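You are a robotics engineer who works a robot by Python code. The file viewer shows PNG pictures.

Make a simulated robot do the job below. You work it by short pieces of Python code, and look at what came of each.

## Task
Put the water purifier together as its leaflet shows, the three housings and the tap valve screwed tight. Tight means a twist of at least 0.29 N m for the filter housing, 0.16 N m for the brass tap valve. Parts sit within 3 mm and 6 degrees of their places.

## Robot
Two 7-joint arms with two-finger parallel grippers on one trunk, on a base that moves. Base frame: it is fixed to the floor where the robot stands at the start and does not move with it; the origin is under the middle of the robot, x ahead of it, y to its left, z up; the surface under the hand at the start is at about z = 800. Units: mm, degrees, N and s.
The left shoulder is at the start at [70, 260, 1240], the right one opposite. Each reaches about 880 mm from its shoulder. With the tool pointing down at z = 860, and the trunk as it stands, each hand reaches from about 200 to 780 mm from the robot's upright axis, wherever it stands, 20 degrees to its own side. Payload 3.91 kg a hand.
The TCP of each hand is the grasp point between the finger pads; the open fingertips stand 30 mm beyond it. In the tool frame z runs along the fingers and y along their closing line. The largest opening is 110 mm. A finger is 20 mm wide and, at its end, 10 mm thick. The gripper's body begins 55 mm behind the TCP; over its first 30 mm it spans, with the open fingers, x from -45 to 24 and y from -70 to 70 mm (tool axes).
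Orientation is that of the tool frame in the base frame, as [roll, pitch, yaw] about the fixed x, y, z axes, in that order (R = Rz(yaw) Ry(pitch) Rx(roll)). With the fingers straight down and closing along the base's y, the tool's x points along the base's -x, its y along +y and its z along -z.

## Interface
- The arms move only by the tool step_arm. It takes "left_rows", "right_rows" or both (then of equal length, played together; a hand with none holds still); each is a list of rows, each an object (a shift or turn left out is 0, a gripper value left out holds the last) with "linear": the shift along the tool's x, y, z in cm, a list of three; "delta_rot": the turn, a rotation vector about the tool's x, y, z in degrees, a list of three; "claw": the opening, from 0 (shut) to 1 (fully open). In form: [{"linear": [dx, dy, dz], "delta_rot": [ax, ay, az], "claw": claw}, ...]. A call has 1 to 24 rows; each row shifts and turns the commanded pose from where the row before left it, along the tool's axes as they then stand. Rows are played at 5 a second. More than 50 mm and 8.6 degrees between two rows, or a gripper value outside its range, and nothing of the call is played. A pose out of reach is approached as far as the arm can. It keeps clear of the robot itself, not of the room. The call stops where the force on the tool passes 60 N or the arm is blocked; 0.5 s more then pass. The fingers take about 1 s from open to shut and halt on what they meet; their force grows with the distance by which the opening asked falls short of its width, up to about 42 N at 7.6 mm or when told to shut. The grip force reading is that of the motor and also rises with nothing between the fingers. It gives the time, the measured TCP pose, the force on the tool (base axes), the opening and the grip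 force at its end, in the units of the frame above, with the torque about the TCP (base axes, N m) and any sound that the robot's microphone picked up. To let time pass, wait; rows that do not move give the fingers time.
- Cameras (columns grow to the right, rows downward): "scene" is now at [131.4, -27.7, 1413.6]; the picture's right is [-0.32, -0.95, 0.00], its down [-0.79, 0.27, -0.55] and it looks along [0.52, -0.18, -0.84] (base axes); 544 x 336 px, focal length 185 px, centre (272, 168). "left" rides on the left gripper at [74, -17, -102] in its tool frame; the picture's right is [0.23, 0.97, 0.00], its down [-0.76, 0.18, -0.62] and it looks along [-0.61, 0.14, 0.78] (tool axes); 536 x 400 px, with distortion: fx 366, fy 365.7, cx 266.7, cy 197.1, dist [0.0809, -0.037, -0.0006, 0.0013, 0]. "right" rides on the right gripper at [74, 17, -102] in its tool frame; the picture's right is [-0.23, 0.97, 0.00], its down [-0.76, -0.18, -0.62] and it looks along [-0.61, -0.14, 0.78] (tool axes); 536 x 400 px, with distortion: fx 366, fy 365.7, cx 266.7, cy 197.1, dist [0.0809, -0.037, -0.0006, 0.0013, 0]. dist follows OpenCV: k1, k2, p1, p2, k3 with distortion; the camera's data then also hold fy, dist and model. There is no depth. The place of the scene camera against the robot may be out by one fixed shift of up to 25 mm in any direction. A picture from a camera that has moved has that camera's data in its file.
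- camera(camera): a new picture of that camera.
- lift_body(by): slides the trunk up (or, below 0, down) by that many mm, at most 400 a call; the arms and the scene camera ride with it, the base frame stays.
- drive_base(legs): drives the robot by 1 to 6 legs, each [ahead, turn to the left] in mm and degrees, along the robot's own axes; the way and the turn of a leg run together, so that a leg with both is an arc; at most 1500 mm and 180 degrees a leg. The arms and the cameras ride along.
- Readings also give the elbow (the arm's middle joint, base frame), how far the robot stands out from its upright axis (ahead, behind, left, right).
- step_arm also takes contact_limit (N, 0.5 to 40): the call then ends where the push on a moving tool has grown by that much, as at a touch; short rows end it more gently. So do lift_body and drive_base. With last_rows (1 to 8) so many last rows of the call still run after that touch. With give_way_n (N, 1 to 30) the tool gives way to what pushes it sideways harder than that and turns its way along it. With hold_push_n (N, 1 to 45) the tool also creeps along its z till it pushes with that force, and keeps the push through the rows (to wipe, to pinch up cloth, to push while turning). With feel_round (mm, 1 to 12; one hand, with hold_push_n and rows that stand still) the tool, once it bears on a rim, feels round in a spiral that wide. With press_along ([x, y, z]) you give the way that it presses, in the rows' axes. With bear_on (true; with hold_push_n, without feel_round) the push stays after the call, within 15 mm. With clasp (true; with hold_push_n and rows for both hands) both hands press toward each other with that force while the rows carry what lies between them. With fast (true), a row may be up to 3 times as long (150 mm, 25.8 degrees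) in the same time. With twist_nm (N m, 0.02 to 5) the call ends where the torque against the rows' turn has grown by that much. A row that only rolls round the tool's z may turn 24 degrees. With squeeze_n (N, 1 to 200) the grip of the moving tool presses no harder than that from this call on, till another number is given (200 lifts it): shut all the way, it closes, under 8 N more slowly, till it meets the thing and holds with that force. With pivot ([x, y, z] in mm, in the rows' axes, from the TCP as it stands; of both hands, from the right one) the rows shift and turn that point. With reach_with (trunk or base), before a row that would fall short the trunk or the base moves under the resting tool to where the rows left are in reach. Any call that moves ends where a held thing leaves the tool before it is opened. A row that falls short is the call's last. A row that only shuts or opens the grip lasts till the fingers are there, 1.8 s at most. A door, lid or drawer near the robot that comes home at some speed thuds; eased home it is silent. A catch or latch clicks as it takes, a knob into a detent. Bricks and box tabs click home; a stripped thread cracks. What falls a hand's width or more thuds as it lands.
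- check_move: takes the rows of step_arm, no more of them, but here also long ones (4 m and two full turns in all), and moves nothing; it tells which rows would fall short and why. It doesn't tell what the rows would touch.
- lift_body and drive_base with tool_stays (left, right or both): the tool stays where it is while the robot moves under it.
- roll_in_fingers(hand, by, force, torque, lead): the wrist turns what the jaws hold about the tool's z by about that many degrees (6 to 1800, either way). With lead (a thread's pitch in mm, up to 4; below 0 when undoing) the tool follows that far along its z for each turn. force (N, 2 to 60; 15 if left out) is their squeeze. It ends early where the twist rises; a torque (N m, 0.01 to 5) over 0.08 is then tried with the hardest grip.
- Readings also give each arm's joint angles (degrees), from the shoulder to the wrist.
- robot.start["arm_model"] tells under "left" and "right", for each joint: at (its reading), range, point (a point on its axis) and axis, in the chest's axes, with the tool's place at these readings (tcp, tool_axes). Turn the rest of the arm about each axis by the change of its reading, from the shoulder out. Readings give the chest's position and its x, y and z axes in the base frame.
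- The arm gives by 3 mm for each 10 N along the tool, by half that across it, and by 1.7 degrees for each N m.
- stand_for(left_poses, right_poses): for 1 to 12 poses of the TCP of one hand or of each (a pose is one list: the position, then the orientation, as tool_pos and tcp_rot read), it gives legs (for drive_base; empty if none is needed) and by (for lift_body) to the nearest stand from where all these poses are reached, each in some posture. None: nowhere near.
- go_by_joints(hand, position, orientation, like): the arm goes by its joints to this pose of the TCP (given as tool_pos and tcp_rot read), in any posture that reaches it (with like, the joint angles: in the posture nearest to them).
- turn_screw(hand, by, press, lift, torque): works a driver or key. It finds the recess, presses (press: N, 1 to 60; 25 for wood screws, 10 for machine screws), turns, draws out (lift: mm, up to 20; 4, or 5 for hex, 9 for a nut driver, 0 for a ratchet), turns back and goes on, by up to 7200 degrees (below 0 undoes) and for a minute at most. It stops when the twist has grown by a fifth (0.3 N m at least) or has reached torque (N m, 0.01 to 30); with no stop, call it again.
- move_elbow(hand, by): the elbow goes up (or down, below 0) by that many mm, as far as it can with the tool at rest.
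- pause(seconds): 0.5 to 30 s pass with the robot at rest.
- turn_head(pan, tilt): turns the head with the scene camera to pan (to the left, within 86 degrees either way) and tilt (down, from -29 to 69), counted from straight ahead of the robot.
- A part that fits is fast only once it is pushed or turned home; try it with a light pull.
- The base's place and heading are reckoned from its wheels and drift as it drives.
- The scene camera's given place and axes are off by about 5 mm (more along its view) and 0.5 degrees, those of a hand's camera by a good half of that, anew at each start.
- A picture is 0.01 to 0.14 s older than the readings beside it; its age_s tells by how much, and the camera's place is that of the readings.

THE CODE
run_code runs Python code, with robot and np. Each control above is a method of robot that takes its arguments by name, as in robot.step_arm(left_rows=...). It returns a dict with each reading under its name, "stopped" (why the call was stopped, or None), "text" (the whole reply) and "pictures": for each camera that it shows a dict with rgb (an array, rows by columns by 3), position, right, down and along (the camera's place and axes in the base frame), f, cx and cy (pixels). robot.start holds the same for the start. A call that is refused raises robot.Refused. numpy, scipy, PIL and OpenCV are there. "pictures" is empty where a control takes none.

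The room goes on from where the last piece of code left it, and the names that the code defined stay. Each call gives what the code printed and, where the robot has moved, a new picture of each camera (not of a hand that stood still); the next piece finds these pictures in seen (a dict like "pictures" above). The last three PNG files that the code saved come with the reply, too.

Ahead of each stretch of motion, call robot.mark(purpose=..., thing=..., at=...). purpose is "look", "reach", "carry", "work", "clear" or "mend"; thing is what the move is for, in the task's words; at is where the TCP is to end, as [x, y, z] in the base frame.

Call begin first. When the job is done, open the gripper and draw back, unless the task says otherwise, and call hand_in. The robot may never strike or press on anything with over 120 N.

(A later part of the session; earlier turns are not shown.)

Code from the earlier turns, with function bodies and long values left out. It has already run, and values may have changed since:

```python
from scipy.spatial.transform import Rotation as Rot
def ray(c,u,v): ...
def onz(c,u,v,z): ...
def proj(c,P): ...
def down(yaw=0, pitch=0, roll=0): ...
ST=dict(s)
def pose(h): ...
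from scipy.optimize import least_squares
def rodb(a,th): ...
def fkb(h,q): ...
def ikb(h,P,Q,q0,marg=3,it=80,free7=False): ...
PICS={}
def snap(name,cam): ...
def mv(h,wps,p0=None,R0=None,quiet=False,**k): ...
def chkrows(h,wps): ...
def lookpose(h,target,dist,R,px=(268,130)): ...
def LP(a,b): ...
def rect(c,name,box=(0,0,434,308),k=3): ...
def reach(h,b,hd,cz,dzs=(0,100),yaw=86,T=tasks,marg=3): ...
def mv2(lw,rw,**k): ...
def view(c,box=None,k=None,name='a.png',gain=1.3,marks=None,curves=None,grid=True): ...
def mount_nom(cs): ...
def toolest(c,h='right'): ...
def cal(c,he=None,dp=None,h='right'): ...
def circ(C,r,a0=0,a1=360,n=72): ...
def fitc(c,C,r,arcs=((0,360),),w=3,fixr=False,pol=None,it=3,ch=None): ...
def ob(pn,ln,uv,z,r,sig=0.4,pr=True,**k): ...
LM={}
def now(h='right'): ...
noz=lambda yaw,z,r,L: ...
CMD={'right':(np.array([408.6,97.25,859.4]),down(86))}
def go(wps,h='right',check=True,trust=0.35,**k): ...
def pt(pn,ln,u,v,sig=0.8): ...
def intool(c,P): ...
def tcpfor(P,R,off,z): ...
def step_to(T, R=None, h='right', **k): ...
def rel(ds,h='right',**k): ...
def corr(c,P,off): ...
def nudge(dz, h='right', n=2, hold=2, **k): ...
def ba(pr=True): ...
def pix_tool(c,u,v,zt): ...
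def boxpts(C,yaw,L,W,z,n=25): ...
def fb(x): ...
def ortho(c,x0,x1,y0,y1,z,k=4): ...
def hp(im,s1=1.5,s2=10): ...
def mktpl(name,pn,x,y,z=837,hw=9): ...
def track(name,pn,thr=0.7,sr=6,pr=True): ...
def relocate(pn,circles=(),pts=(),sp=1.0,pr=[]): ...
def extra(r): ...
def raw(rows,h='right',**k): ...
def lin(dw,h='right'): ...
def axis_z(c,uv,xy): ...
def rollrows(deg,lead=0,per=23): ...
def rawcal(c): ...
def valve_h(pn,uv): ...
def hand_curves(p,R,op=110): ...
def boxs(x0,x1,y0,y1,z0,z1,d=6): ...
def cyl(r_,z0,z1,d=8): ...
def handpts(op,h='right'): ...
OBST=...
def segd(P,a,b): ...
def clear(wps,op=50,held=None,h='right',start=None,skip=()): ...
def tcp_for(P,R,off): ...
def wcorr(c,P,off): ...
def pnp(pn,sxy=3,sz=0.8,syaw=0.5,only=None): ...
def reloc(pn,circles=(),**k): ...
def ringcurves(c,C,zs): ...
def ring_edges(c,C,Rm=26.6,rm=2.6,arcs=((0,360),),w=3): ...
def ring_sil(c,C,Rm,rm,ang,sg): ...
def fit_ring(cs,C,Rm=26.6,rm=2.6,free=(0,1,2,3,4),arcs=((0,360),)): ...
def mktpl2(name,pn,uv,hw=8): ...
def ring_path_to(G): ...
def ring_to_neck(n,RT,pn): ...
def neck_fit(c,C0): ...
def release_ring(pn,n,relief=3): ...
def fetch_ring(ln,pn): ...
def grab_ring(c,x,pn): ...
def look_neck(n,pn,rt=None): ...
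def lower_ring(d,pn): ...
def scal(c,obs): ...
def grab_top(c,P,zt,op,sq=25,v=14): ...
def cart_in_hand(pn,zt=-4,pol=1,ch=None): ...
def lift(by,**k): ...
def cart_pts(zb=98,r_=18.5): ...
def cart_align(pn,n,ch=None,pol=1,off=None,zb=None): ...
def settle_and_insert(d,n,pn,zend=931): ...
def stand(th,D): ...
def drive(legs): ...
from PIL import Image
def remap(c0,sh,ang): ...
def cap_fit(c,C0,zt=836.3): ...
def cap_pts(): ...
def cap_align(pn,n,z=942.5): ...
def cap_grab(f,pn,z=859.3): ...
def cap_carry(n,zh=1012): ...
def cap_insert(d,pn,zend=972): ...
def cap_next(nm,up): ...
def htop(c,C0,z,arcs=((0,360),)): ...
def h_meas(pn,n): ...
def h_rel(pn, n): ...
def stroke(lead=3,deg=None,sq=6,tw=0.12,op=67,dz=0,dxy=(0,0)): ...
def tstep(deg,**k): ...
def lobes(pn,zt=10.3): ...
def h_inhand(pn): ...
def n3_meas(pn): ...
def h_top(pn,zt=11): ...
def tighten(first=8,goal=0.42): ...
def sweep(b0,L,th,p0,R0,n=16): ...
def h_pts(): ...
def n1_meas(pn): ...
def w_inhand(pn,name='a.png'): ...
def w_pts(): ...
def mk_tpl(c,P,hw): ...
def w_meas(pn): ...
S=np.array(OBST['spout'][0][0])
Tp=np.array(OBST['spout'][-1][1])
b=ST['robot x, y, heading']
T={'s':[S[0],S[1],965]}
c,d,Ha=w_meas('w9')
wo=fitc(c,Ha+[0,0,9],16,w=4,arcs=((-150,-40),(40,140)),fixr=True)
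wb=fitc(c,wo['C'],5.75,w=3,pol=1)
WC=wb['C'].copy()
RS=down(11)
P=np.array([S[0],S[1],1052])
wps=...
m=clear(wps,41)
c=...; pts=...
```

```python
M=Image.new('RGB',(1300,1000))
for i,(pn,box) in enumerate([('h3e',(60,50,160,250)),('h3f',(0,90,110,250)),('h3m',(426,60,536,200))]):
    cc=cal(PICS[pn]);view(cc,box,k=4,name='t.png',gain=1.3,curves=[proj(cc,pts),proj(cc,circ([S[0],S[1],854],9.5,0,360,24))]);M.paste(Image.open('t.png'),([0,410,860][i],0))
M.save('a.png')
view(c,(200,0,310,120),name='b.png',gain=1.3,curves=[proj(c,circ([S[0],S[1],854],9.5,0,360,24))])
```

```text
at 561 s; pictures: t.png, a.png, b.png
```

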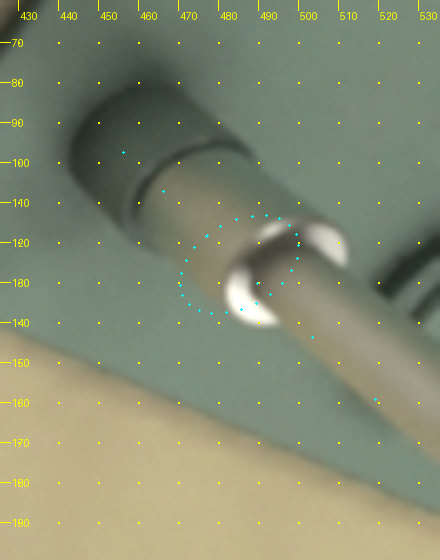

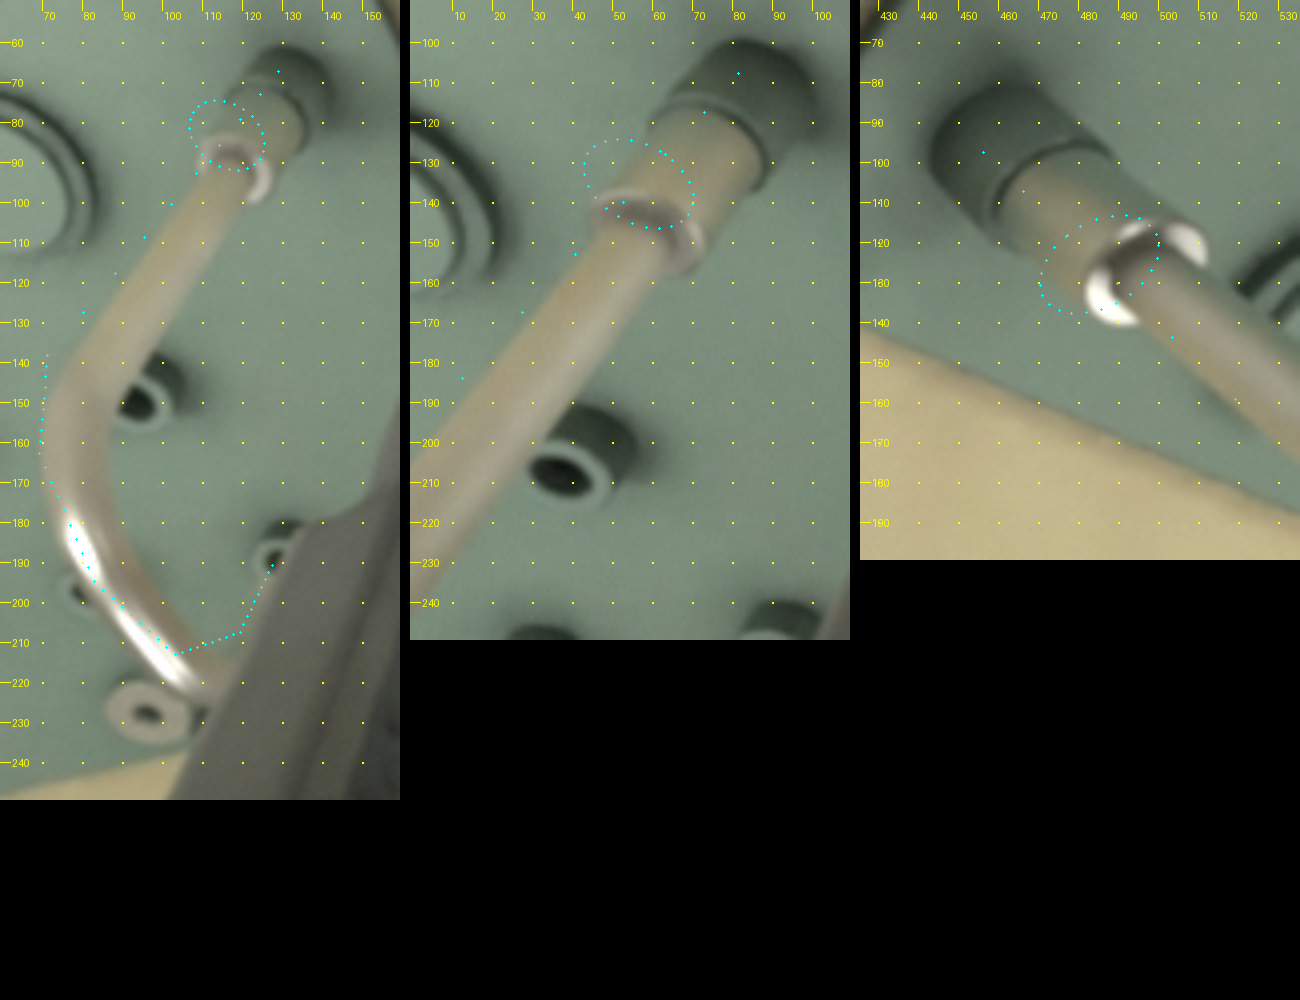

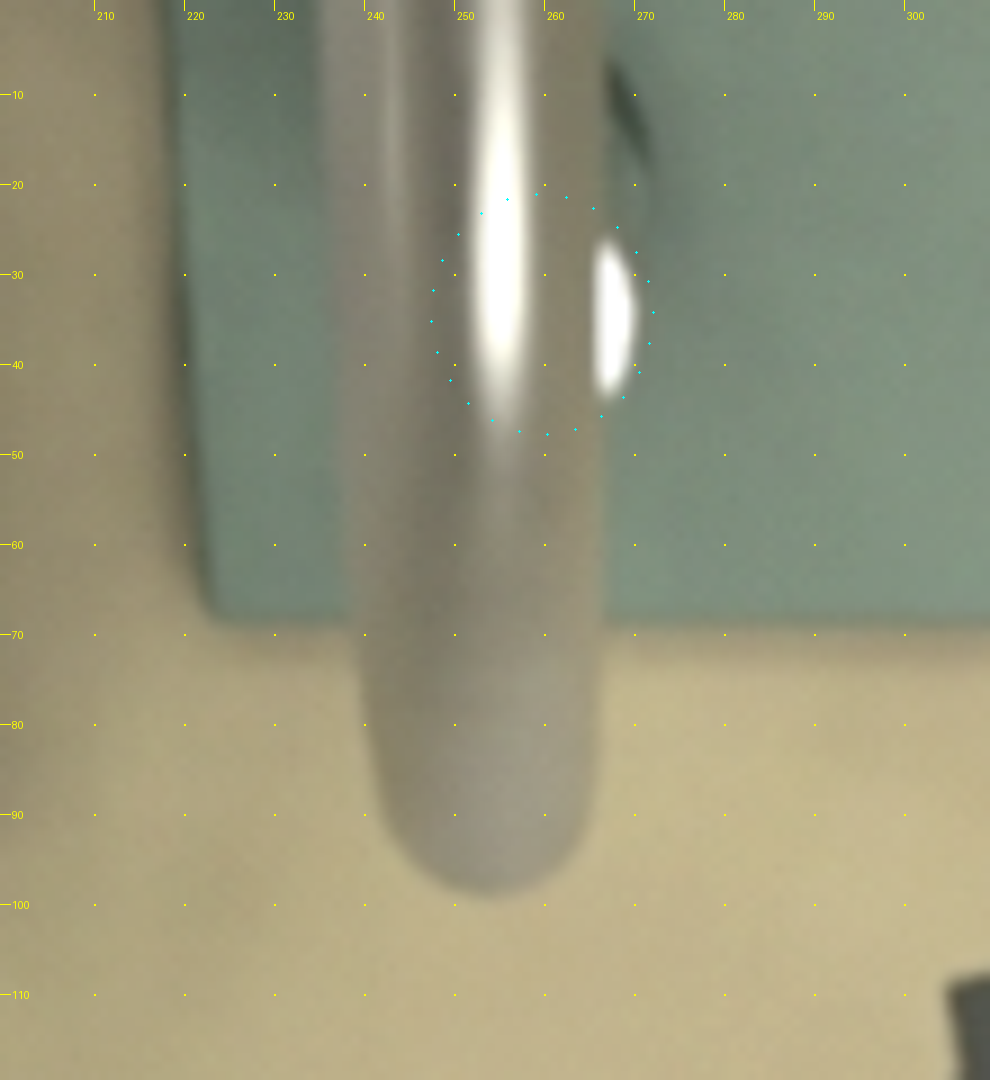

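```python
def remap_cam(c,c0,sh,ang):
    Rz=Rot.from_euler('z',ang,degrees=True);c0=np.r_[c0,0.];o=dict(c)
    o['position']=c0+np.r_[sh,0]+Rz.apply(c['position']-c0)
    for k in('right','down','along'): o[k]=Rz.apply(c[k])
    return o
CS={n:cal(PICS[n]) for n in('h3e','h3f','h3m','sp1')};CS['k0']=remap_cam(cal(PICS['k0']),[485,-270],[7.5,5.0],0.8)
col={'h3e':(117,91.5),'h3f':(58,147.5),'h3m':(497,127.5),'sp1':(257.5,34.5),'k0':(106.3,59.3)}
cl={'h3e':[(103,114),(90,135),(80,152),(77.5,165),(80,182),(88,198),(100,213),(110,220)],'h3f':[(40,172),(20,200),(3,224)],'h3m':[(515,143),(530,155)],'sp1':[(251,5),(251.7,40),(252.7,70),(253.5,87)],'k0':[(87,88),(69,116),(64,135),(67,155),(78,176),(92,193),(104,198),(115,190),(120,172)]}
def spout_line(x,n=200):
    x0,y0,zc,tx,ty,L,Ra,az=x
    u=np.array([np.cos(np.radians(az)),np.sin(np.radians(az)),0]);t=np.linspace(0,np.pi,n)
    Q=np.concatenate([np.linspace([0,0,-50],[0,0,L],n),np.outer(Ra*(1-np.cos(t)),u)+np.outer(L+Ra*np.sin(t),[0,0,1]),2*Ra*u+np.linspace([0,0,L],[0,0,L-30],n//4)])
    return Rot.from_rotvec([-ty,tx,0],degrees=True).apply(Q)+[x0,y0,zc]
def res(x):
    o=[x[3]/2,x[4]/2];Ln=spout_line(x,500)
    for n,cc in CS.items():
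        o+=list(proj(cc,x[:3])[0]-col[n]);v=Ln-cc['position'];uv=proj(cc,Ln[(v@cc['along'])/np.linalg.norm(v,axis=1)>0.7])
        o+=[np.linalg.norm(uv-q,axis=1).min() for q in cl[n]]
    return np.array(o)
o=least_squares(res,[544,-54,856,0,0,116,37,177],loss='soft_l1',x_scale=[1,1,1,.3,.3,1,1,1],diff_step=None);SP=o.x;print(SP,o.fun.round(1))
Ln=spout_line(SP);print('top',Ln[:,2].max()+6)
M=Image.new('RGB',(1300,900))
for i,(pn,box) in enumerate([('h3e',(60,50,160,250)),('k0',(45,20,145,220)),('h3f',(0,90,110,250))]):
    cc=CS[pn];view(cc,box,k=4,name='t.png',gain=1.3,curves=[proj(cc,Ln[::6]),proj(cc,circ(SP[:3],9.5,0,360,24))]);M.paste(Image.open('t.png'),([0,410,860][i],0))
M.save('a.png')
```

```text
[545.75 -55.27 866.68  -2.91   0.12 103.24  36.83 175.15] [-1.5  0.1  0.5  0.   0.4  0.1  0.3  0.9  0.7  0.9  1.   1.  -1.2  0.9  0.5  1.2  1.9 -0.9 -0.1  0.6  0.7 -2.  -1.7  0.2  1.   0.4  6.5 -1.4 -0.6  0.4  0.2  0.3  0.5
  2.   0.3  1.3  0.2  2.1]
top 1010.7357041767641
at 561 s; pictures: t.png, a.png
```

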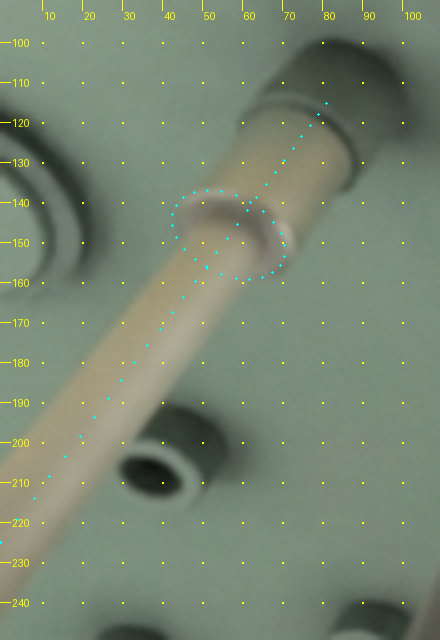

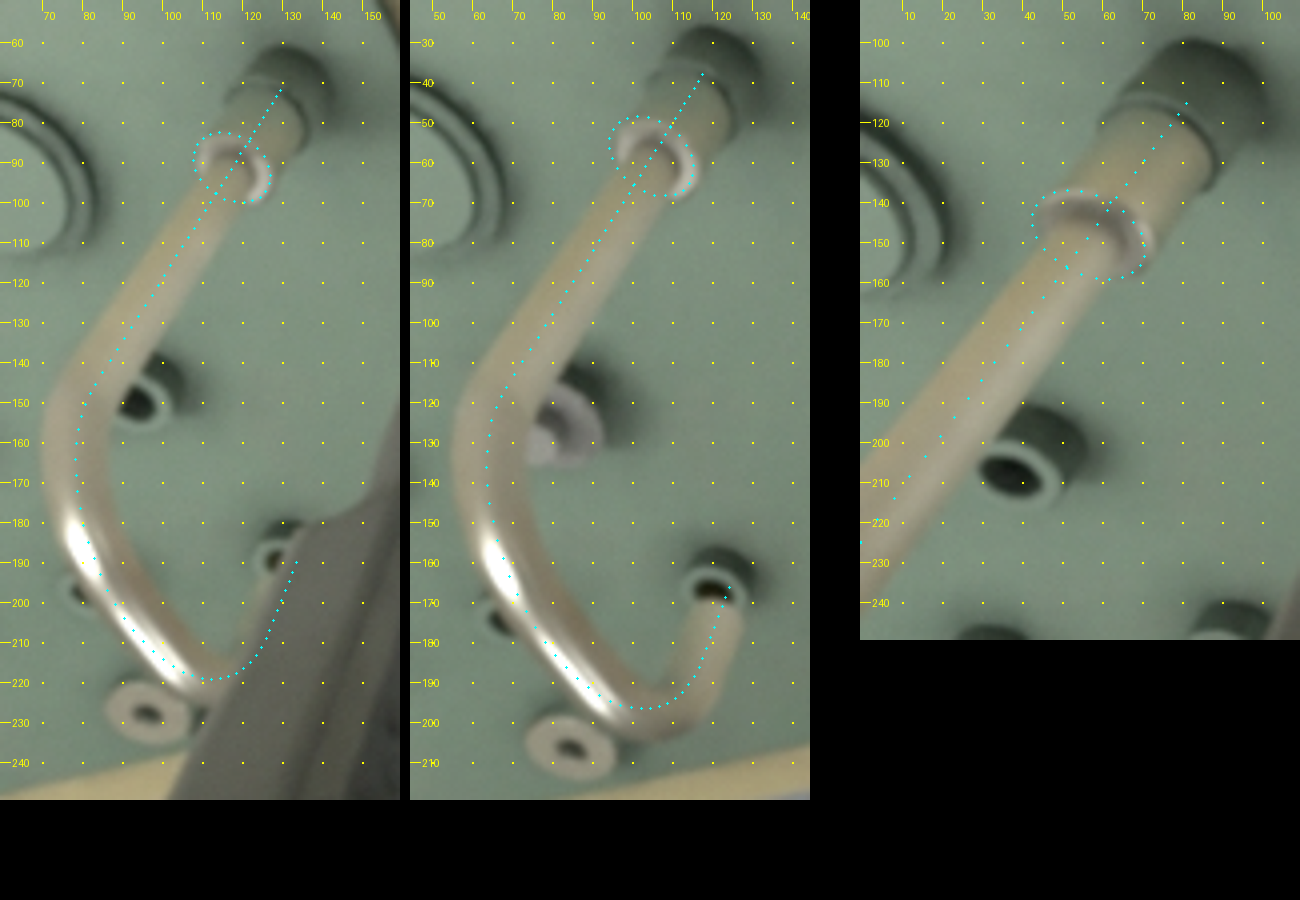

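```python
RS=down(6,2);P=np.array([542.3,-55.0,972])
robot.mark(purpose='reach',thing='spout',at=list(P))
r=go([dict(p=[541.5,-54.8,1030],R=down(8,1),n=2,c=36),dict(p=P,R=RS,v=16),dict(n=2)])
c=cal(snap('sp2','right'));view(c,(130,0,400,260),gain=1.4,curves=[proj(c,Ln[:330:5]),proj(c,circ(SP[:3],9.3,0,360,24))])
```

```text
t 563.1 stop: None | right pos [542.7, -53.1, 971.2] rot [179.8, 1.9, -174.0] F [0.1, -0.3, 0.5] M [-0.02, 0.0, 0.02] open 36.2 gf 0.1 J [78.3, 31.0, -105.3, 97.9, -69.5, -14.6, 169.6]
   err [ 1.    1.56 -1.2 ] [0.17 0.16 0.1 ]
at 563 s; pictures: scene, right, a.png
```

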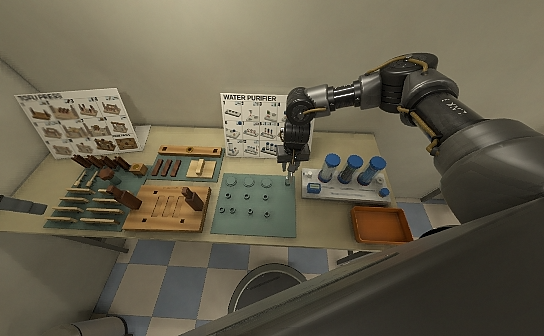

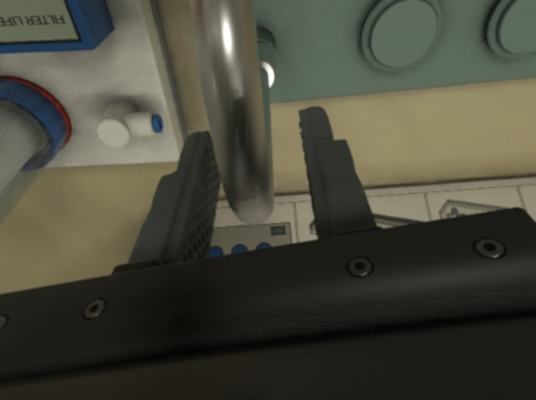

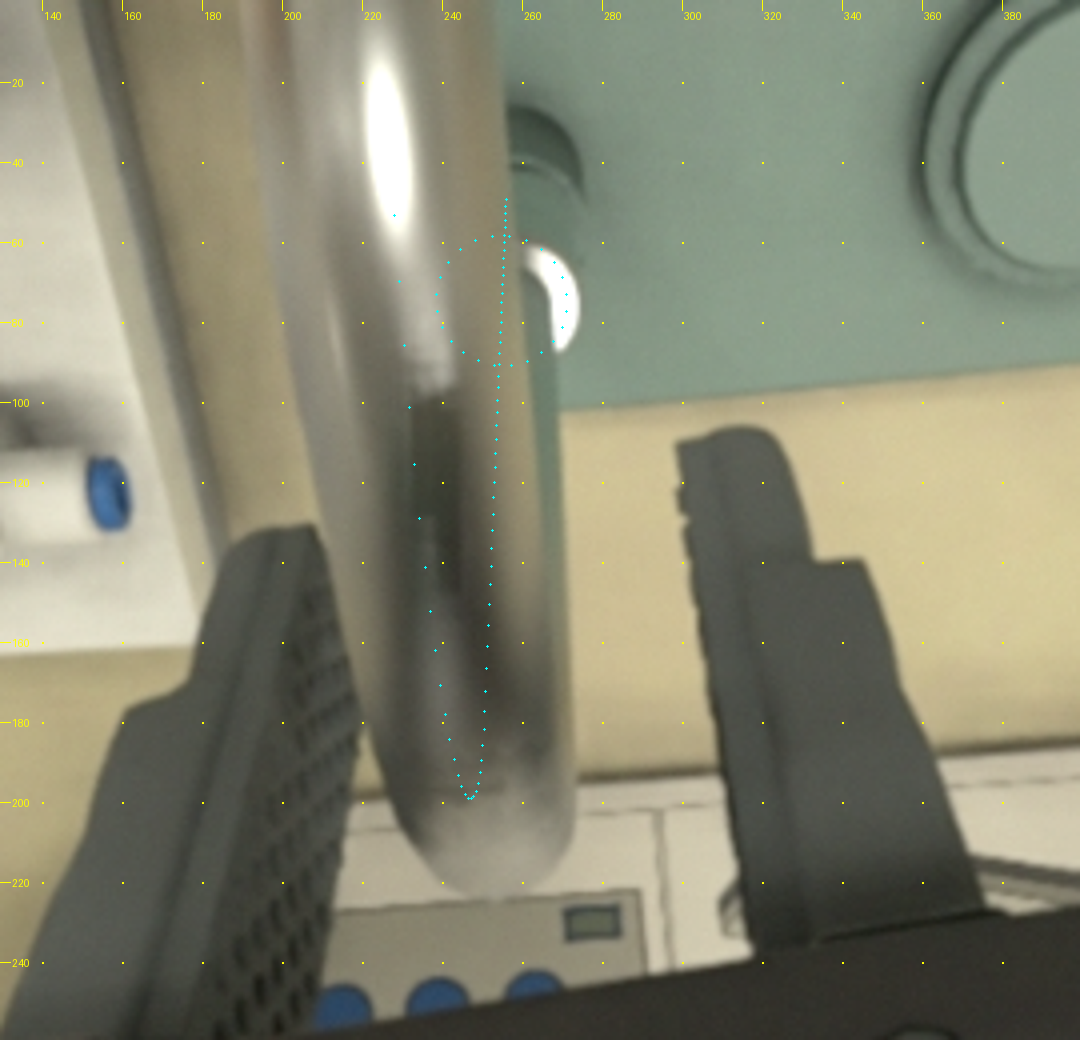

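```python
r=rel([dict(c=0,n=1),dict(n=1)],squeeze_n=35,trust=0.5)
c=cal(snap('sp3','right'));view(c,(100,0,370,260),gain=1.4)
```

```text
t 564.7 stop: None | right pos [543.6, -54.2, 970.6] rot [179.9, 1.9, -174.0] F [0.1, -0.6, 1.0] M [-0.04, -0.02, 0.01] open 11.6 gf 34.1 J [78.4, 30.9, -105.3, 97.8, -69.7, -14.5, 169.7]
   err [ 1.49  0.34 -0.24] [0.07 0.05 0.01]
at 565 s; pictures: scene, right, a.png
```

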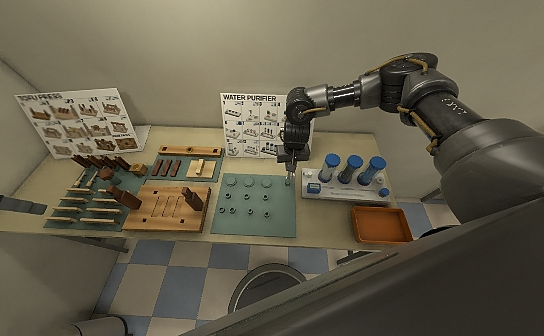

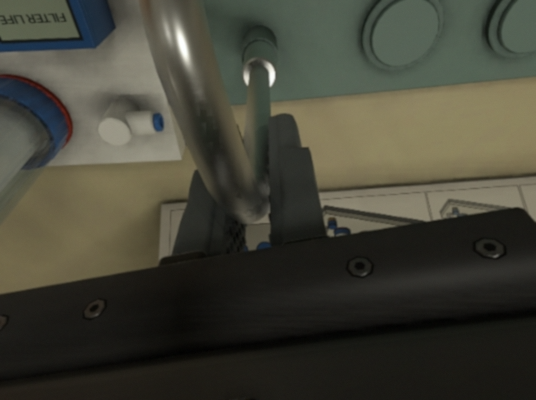

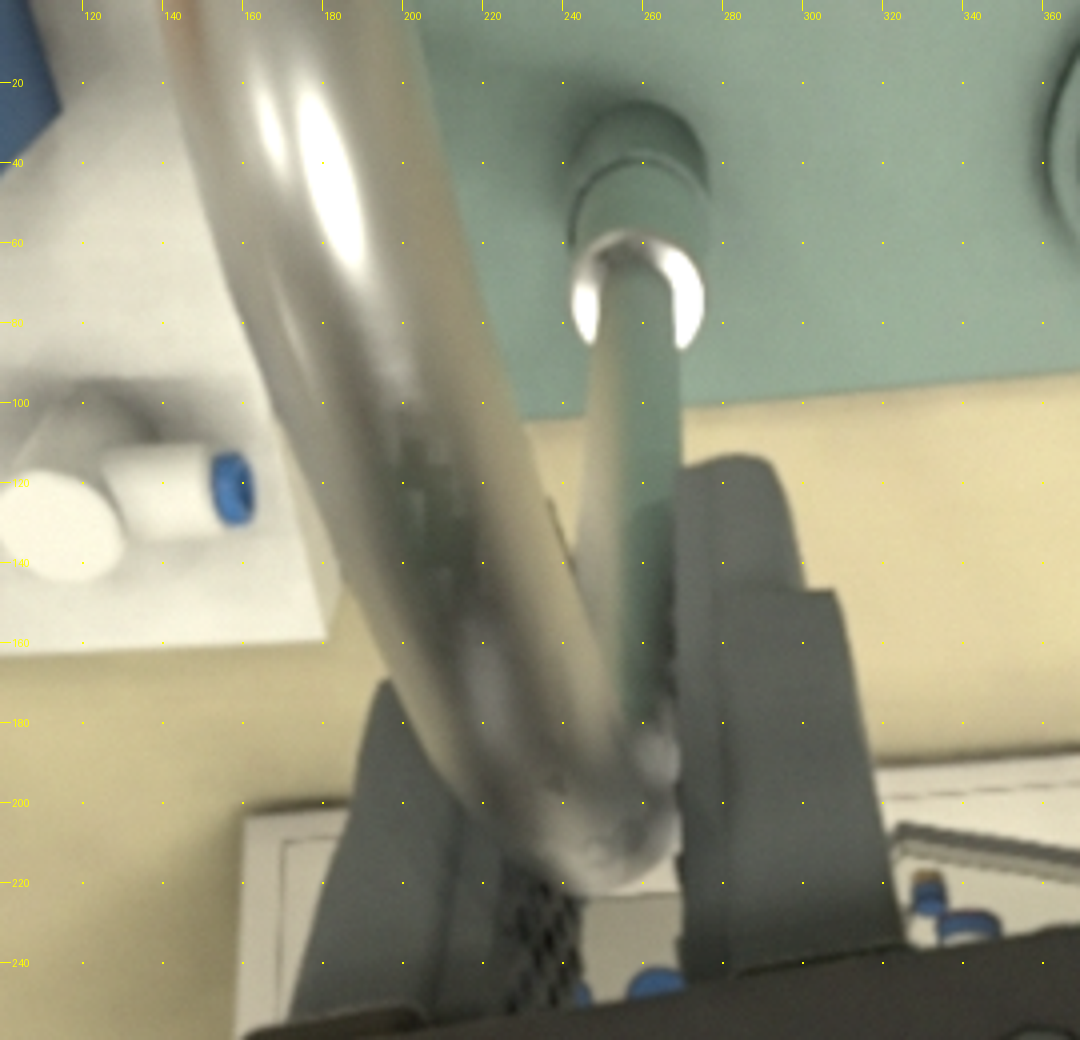

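```python
def sil_fit(c,x0,edges,colc,zc,zs=1.5):
    def res(x):
        Ln=spout_line(x[:8],400);v=Ln-c['position'];m=(v@c['along'])/np.linalg.norm(v,axis=1)>0.7
        o=[(x[2]-zc)/zs,(x[5]-103.2)/2,(x[6]-36.8)/0.7,(x[8]-6.2)/0.3]+list((proj(c,x[:3])[0]-colc)/0.5)
        for (u,v_),part in edges:
            O,d=ray(c,u,v_);d=d/np.linalg.norm(d);W=(Ln[:400] if part=='s' else Ln[400:800])-O;dist=np.linalg.norm(W-np.outer(W@d,d),axis=1);i=dist.argmin()
            o.append((dist[i]-x[8])/(W[i]@d)*366/0.8)
        return np.array(o)
    o=least_squares(res,np.r_[x0,6.2],x_scale=[1,1,1,.3,.3,1,1,1,.3],loss='soft_l1');print(o.x,o.fun.round(1));J=o.jac;print('sd',np.sqrt(np.diag(np.linalg.inv(J.T@J))));return o.x
ed=[((138,0),'a'),((204,0),'a'),((147,40),'a'),((213,40),'a'),((166,100),'a'),((228,100),'a'),((184.5,145),'a'),((244,145),'a'),((205,183),'a'),((218,202),'a'),((235,217),'a'),((250,222),'a'),((263,215),'a'),((247,92),'s'),((269.6,92),'s'),((245.2,115),'s'),((270,112),'s'),((243.6,135),'s')]
g=fitc(c,onz(c,258.8,74.5,866.7),9.4,w=3,pol=-1,arcs=((60,300),));print(g['C'],g['r'],g['uv'])
x=sil_fit(c,[*g['C'],-2,0,103.2,36.8,185],ed,g['uv'],866.7)
p,R=c['T'];Rt=Rot.from_rotvec([-x[4],x[3],0],degrees=True)
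SC=intool(c,x[:3]);SA=R.inv().apply(Rt.apply([0,0,-1]));SH=R.inv().apply(Rt.apply([np.cos(np.radians(x[7])),np.sin(np.radians(x[7])),0]))
print('collar',SC,'axis',SA,np.degrees(SA[:2]),'hook',SH,np.degrees(np.arctan2(SH[1],SH[0])),'stem at tool z=15',SC+SA*(15-SC[2]))
L2=spout_line(x[:8]);u_=(c['position']-x[:3])*[1,1,0];u_/=np.linalg.norm(u_)
print('collar foot z',axis_z(c,(258.5,39.5),(x[:3]+[0.8,0,0]+u_*g['r'])[:2]))
view(c,(100,0,370,260),gain=1.4,curves=[proj(c,L2[:330:5]),g['pts']],marks=[e[0] for e in ed])
```

```text
[547.18 -53.81 866.7 ] 9.128361777491437 [258.96  75.17]
[547.14 -54.05 866.75  -3.02   0.4  103.5   36.95 187.11   5.87] [ 0.   0.1  0.2 -1.1 -0.9  0.   0.2  0.4  0.5  0.3  0.2 -1.2 -0.4  0.  -1.2 -0.6  0.2  2.3 -0.5 -0.  -0.2  0.1 -1.1  0.3]
sd [0.62 0.27 1.39 0.55 0.17 1.73 0.65 0.42 0.15]
collar [  0.49  -0.51 104.63] axis [-0.02 -0.01  1.  ] [-1.06 -0.86] hook [ 1.   -0.02  0.02] -1.0987732739170586 stem at tool z=15 [ 2.14  0.83 15.03]
collar foot z (np.float64(831.7360105225482), np.float64(0.27269729408703064))
at 565 s; pictures: a.png
```

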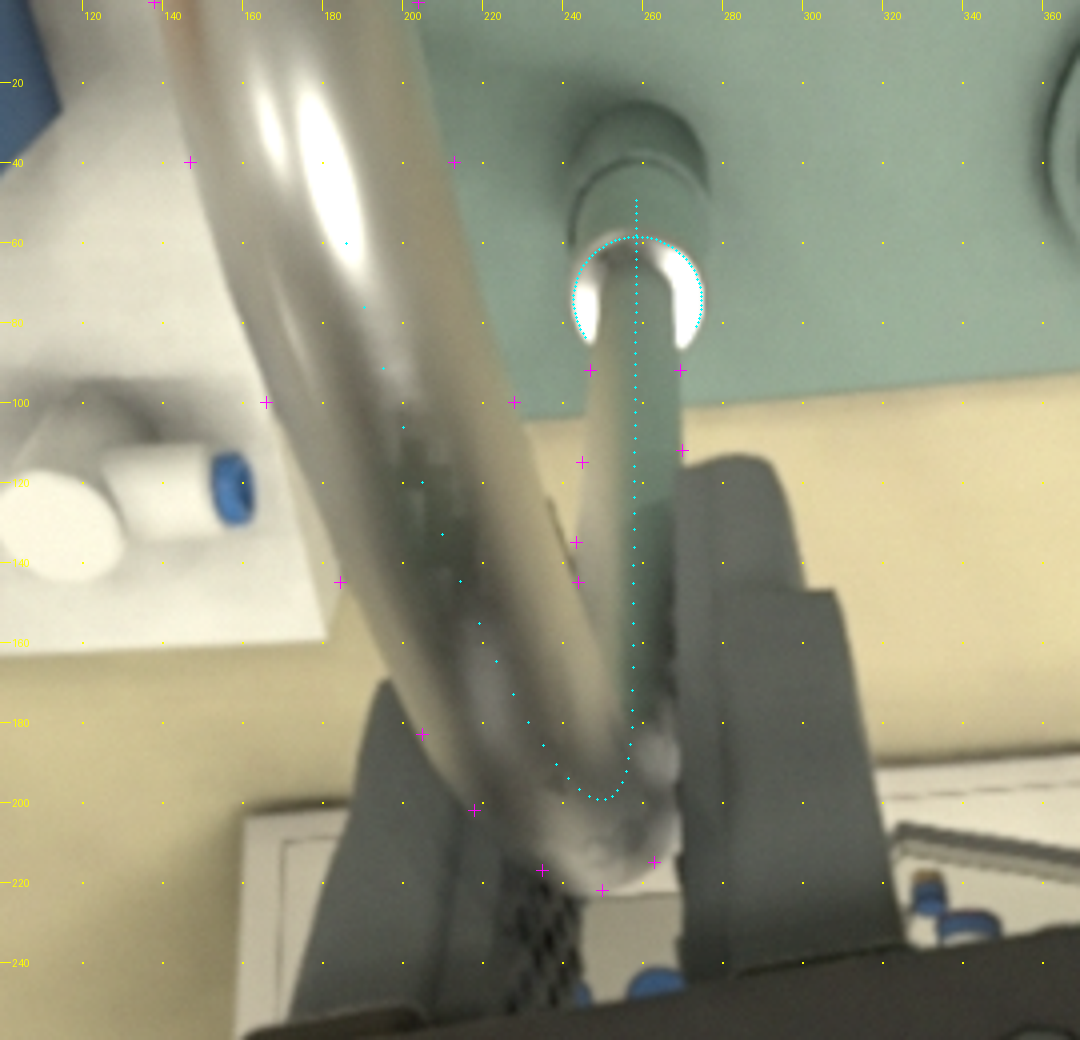

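```python
OBST.pop('spout',None)
SE=SC+np.array([-0.014,-0.004,1])*62.5;print(SE)
def s_pts():
    Lt=np.array([intool(c_sp3,q) for q in L2[::8]]);return np.concatenate([Lt+o_ for o_ in([6,0,0],[-6,0,0],[0,6,0],[0,-6,0])]+[cyl(9.5,104,140),cyl(5,140,167)])
c_sp3=c
x_,y_=LM['elbow_in'][:2];OBST['elbow']=[((x_,y_,840),(x_,y_+18,856),12)]
RP=down(84.6,-0.8);P=tcp_for(WC+[0,0,12],RP,SE);print(P)
p,R=CMD['right']
wps=[dict(p=p+[-1.6,0,34],v=12),dict(p=[575,-85,1046],R=down(22,0)),dict(p=[628,-170,1050],R=down(48,0)),dict(p=[622,-400,1048],R=down(78,-0.8)),dict(p=[590,-462,1045],R=RP),dict(p=P+[6,-1,17]),dict(p=P,n=2),dict(n=2)]
m=clear(wps,12,held=s_pts())
if m>9:
    robot.mark(purpose='carry',thing='spout',at=list(P))
    r=go(wps)
    c=cal(snap('sp4','right'));view(c,(200,0,320,110),gain=1.3,curves=[proj(c,circ(WC,16,0,360,40)),proj(c,circ(c['T'][0]+c['T'][1].apply(SE),5,0,360,16))])
```

```text
[ -0.39  -0.76 167.13]
[ 547.94 -455.87 1025.12]
clear {'blue': (28, [611.0, -421.0, 1047.0]), 'white': (23, [627.0, -220.0, 1050.0]), 'black': (26, [625.0, -300.0, 1049.0]), 'knob': (44, [548.0, -456.0, 1025.0]), 'elbow': (26, [591.0, -110.0, 1047.0])}
t 569.8 stop: None | right pos [547.3, -457.3, 1025.4] rot [-180.0, -1.0, -95.5] F [-0.1, -1.3, -1.1] M [0.04, -0.01, -0.04] open 11.6 gf 33.5 J [93.6, 81.8, -118.3, 96.1, -65.9, -2.8, 39.0]
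   err [-0.67 -1.21  0.43] [-0.22  0.04 -0.05]
at 570 s; pictures: scene, right, a.png
```

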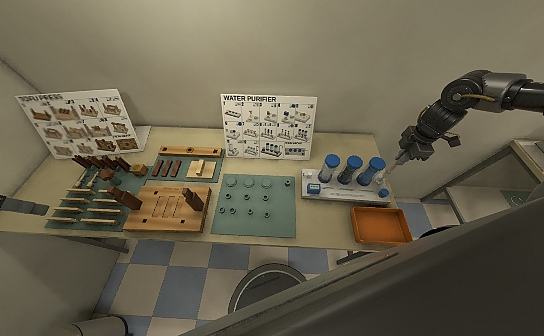

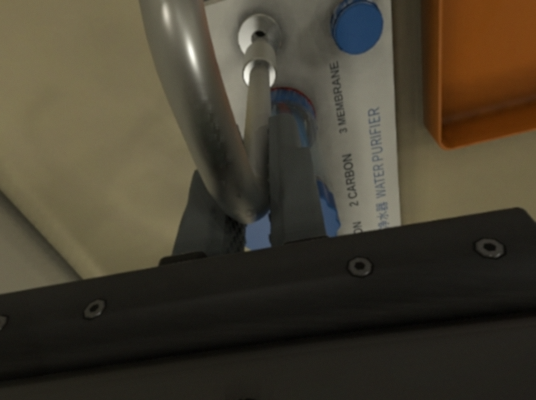

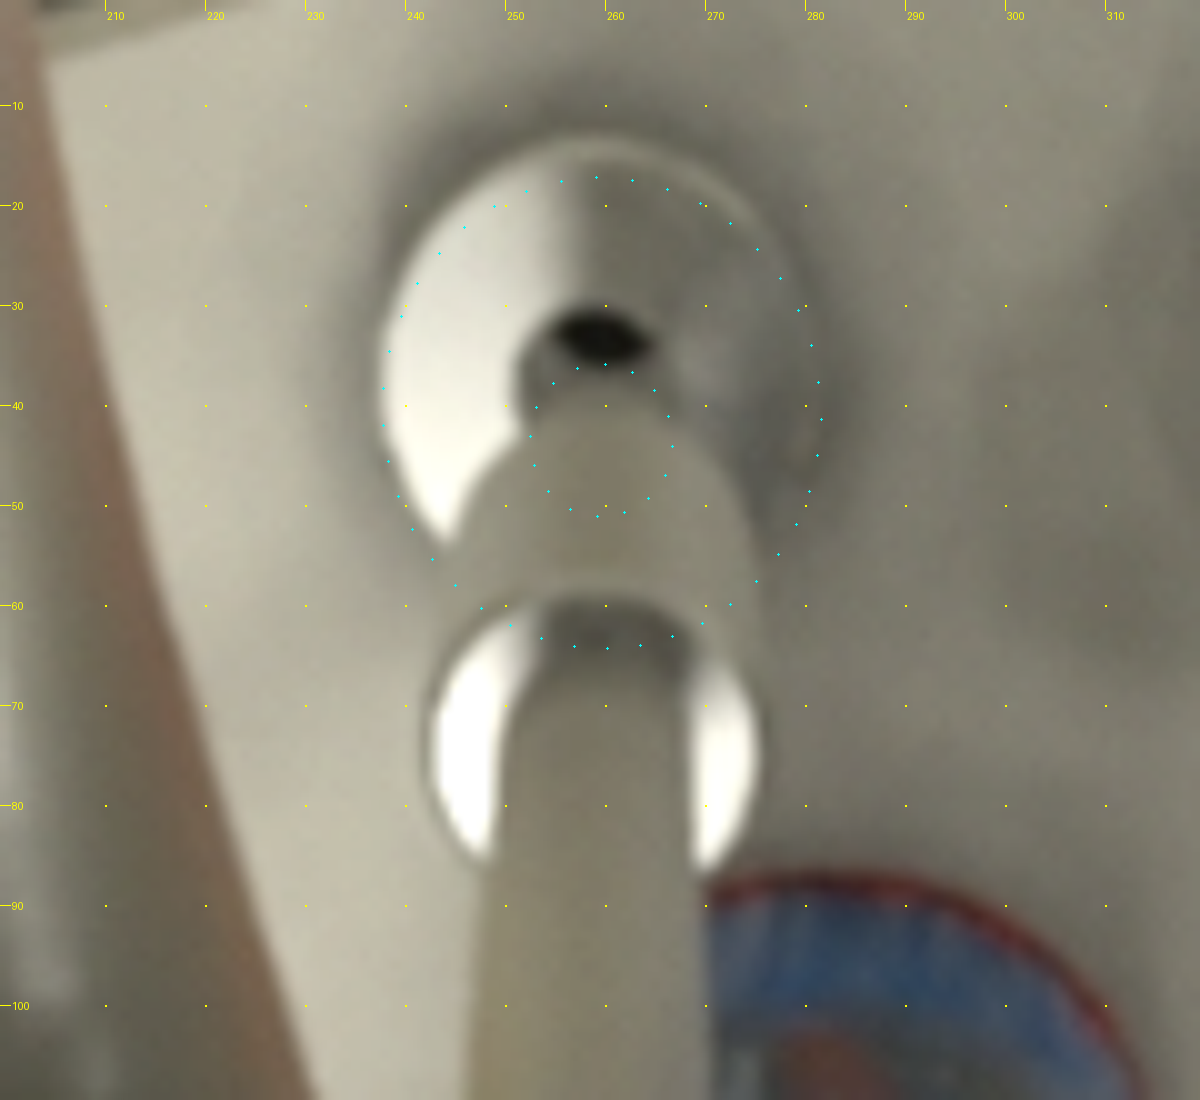

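```python
def sp_meas(pn,WCg):
    c=cal(snap(pn,'right'));p,R=c['T']
    wo=fitc(c,WCg,16,w=3,pol=-1,arcs=((-150,30),),fixr=True);wb=fitc(c,wo['C'],5.75,w=2.5,pol=1,arcs=((-140,10),),fixr=True)
    g=fitc(c,p+R.apply(SC),9.13,w=2,pol=-1,arcs=((-40,35),(140,215)),fixr=True)
    E=p+R.apply(SE);print('tool',p,R.as_euler('xyz',degrees=True),'washer',wo['C'],wo['rms'],'bore',wb['C'],wb['rms'],'collar',intool(c,g['C']),'end',E)
    d=(wo['C']+wb['C'])/2-E;print('d',d)
    for k in('v_NE','v_ME','v_ER'): track(k,pn,thr=0.7)
    view(c,(210,0,310,100),gain=1.3,curves=[wo['pts'],wb['pts'],g['pts']]);return c,d,(wo['C']+wb['C'])/2
c,d,W1=sp_meas('sp4',onz(c,259,37,846))
c3_=cal(PICS['sp3']);p,R=c3_['T'];g=fitc(c3_,p+R.apply(SC),9.13,w=2,pol=-1,arcs=((-40+101,35+101),(241,316)),fixr=True);print('collar before',intool(c3_,g['C']))
```

```text
tool [ 547.27 -457.08 1025.55] [179.98  -1.02 -95.45] washer [ 547.57 -459.97  846.  ] 0.13351145732353498 bore [ 548.69 -459.87  846.  ] 0.11321411801629848 collar [  0.55  -0.16 104.63] end [ 547.73 -459.73  858.44]
d [  0.4   -0.19 -12.44]
sp4 v_NE shift [-0.14 -1.78  0.  ] ncc 0.86
sp4 v_ME shift [-0.2  -1.92  0.  ] ncc 0.94
sp4 v_ER shift [-0.12 -2.    0.  ] ncc 0.95
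collar before [  0.42  -0.28 104.63]
at 570 s; pictures: a.png
```

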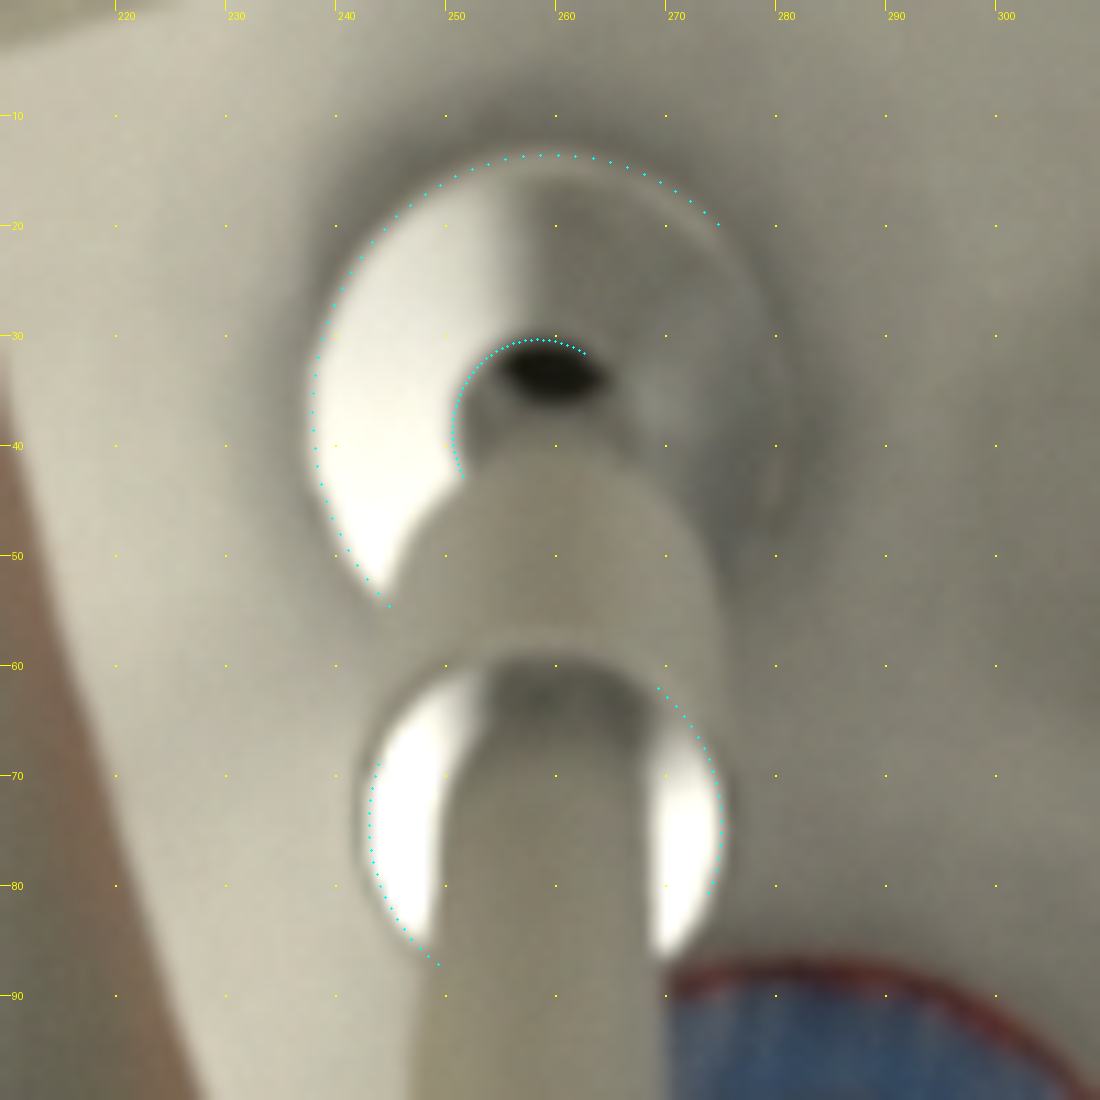

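```python
robot.mark(purpose='work',thing='spout',at=[548,-457.3,986])
r=rel([dict(d=[0.5,-0.4,-3],n=1),dict(d=[0,0,-4],n=1),dict(n=2)],trust=0)
c,d,W1=sp_meas('sp5',W1);d=d+[0.3,0,0]
if np.linalg.norm(d[:2])<1.6:
    r=rel([dict(d=[d[0]*.8,d[1]*.8,-0.5],n=1),dict(n=1),dict(d=[0,0,-38],v=2.2)],contact_limit=5,trust=0)
    c=cal(snap('sp6','right'));view(c,(190,0,340,120),gain=1.3,name='b.png')
```

```text
t 570.7 stop: None | right pos [547.3, -457.6, 1020.9] rot [-180.0, -1.0, -95.5] F [0.4, 0.9, 0.1] M [0.02, -0.04, -0.01] open 11.6 gf 34.4 J [92.7, 81.4, -118.6, 95.5, -64.7, -2.8, 38.8]
   err [-0.68 -0.53  2.34] [-0.03  0.05  0.01]
tool [ 547.53 -457.22 1020.61] [179.95  -0.91 -95.41] washer [ 547.82 -458.71  846.  ] 0.13235128946078387 bore [ 548.97 -458.74  846.  ] 0.026076733878396346 collar [  0.5   -0.17 104.63] end [ 547.93 -459.54  853.5 ]
d [ 0.47  0.81 -7.5 ]
sp5 v_NE shift [-0.2  -0.39  0.  ] ncc 0.85
sp5 v_ME shift [-0.31 -0.37  0.  ] ncc 0.94
sp5 v_ER shift [-0.3  -0.39  0.  ] ncc 0.97
t 575.3 stop: stopped in row 20 (right hand): the force on the tool changed by as much as was asked; the commanded pose now lies on the row's line, as far along as the tool got | right pos [548.0, -457.9, 985.4] rot [179.9, -0.4, -95.5] F [-3.0, -2.4, -0.9] M [0.27, -0.04, 0.02] open 11.6 gf 33.7 J [86.8, 79.1, -119.8, 92.1, -57.5, -2.0, 38.0]
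    ['heard: snap', "stopped in row 20 (right hand): the force on the tool changed by as much as was asked; the commanded pose now lies on the row's line, as far along as the tool got"]
at 575 s; pictures: scene, right, a.png, b.png
```

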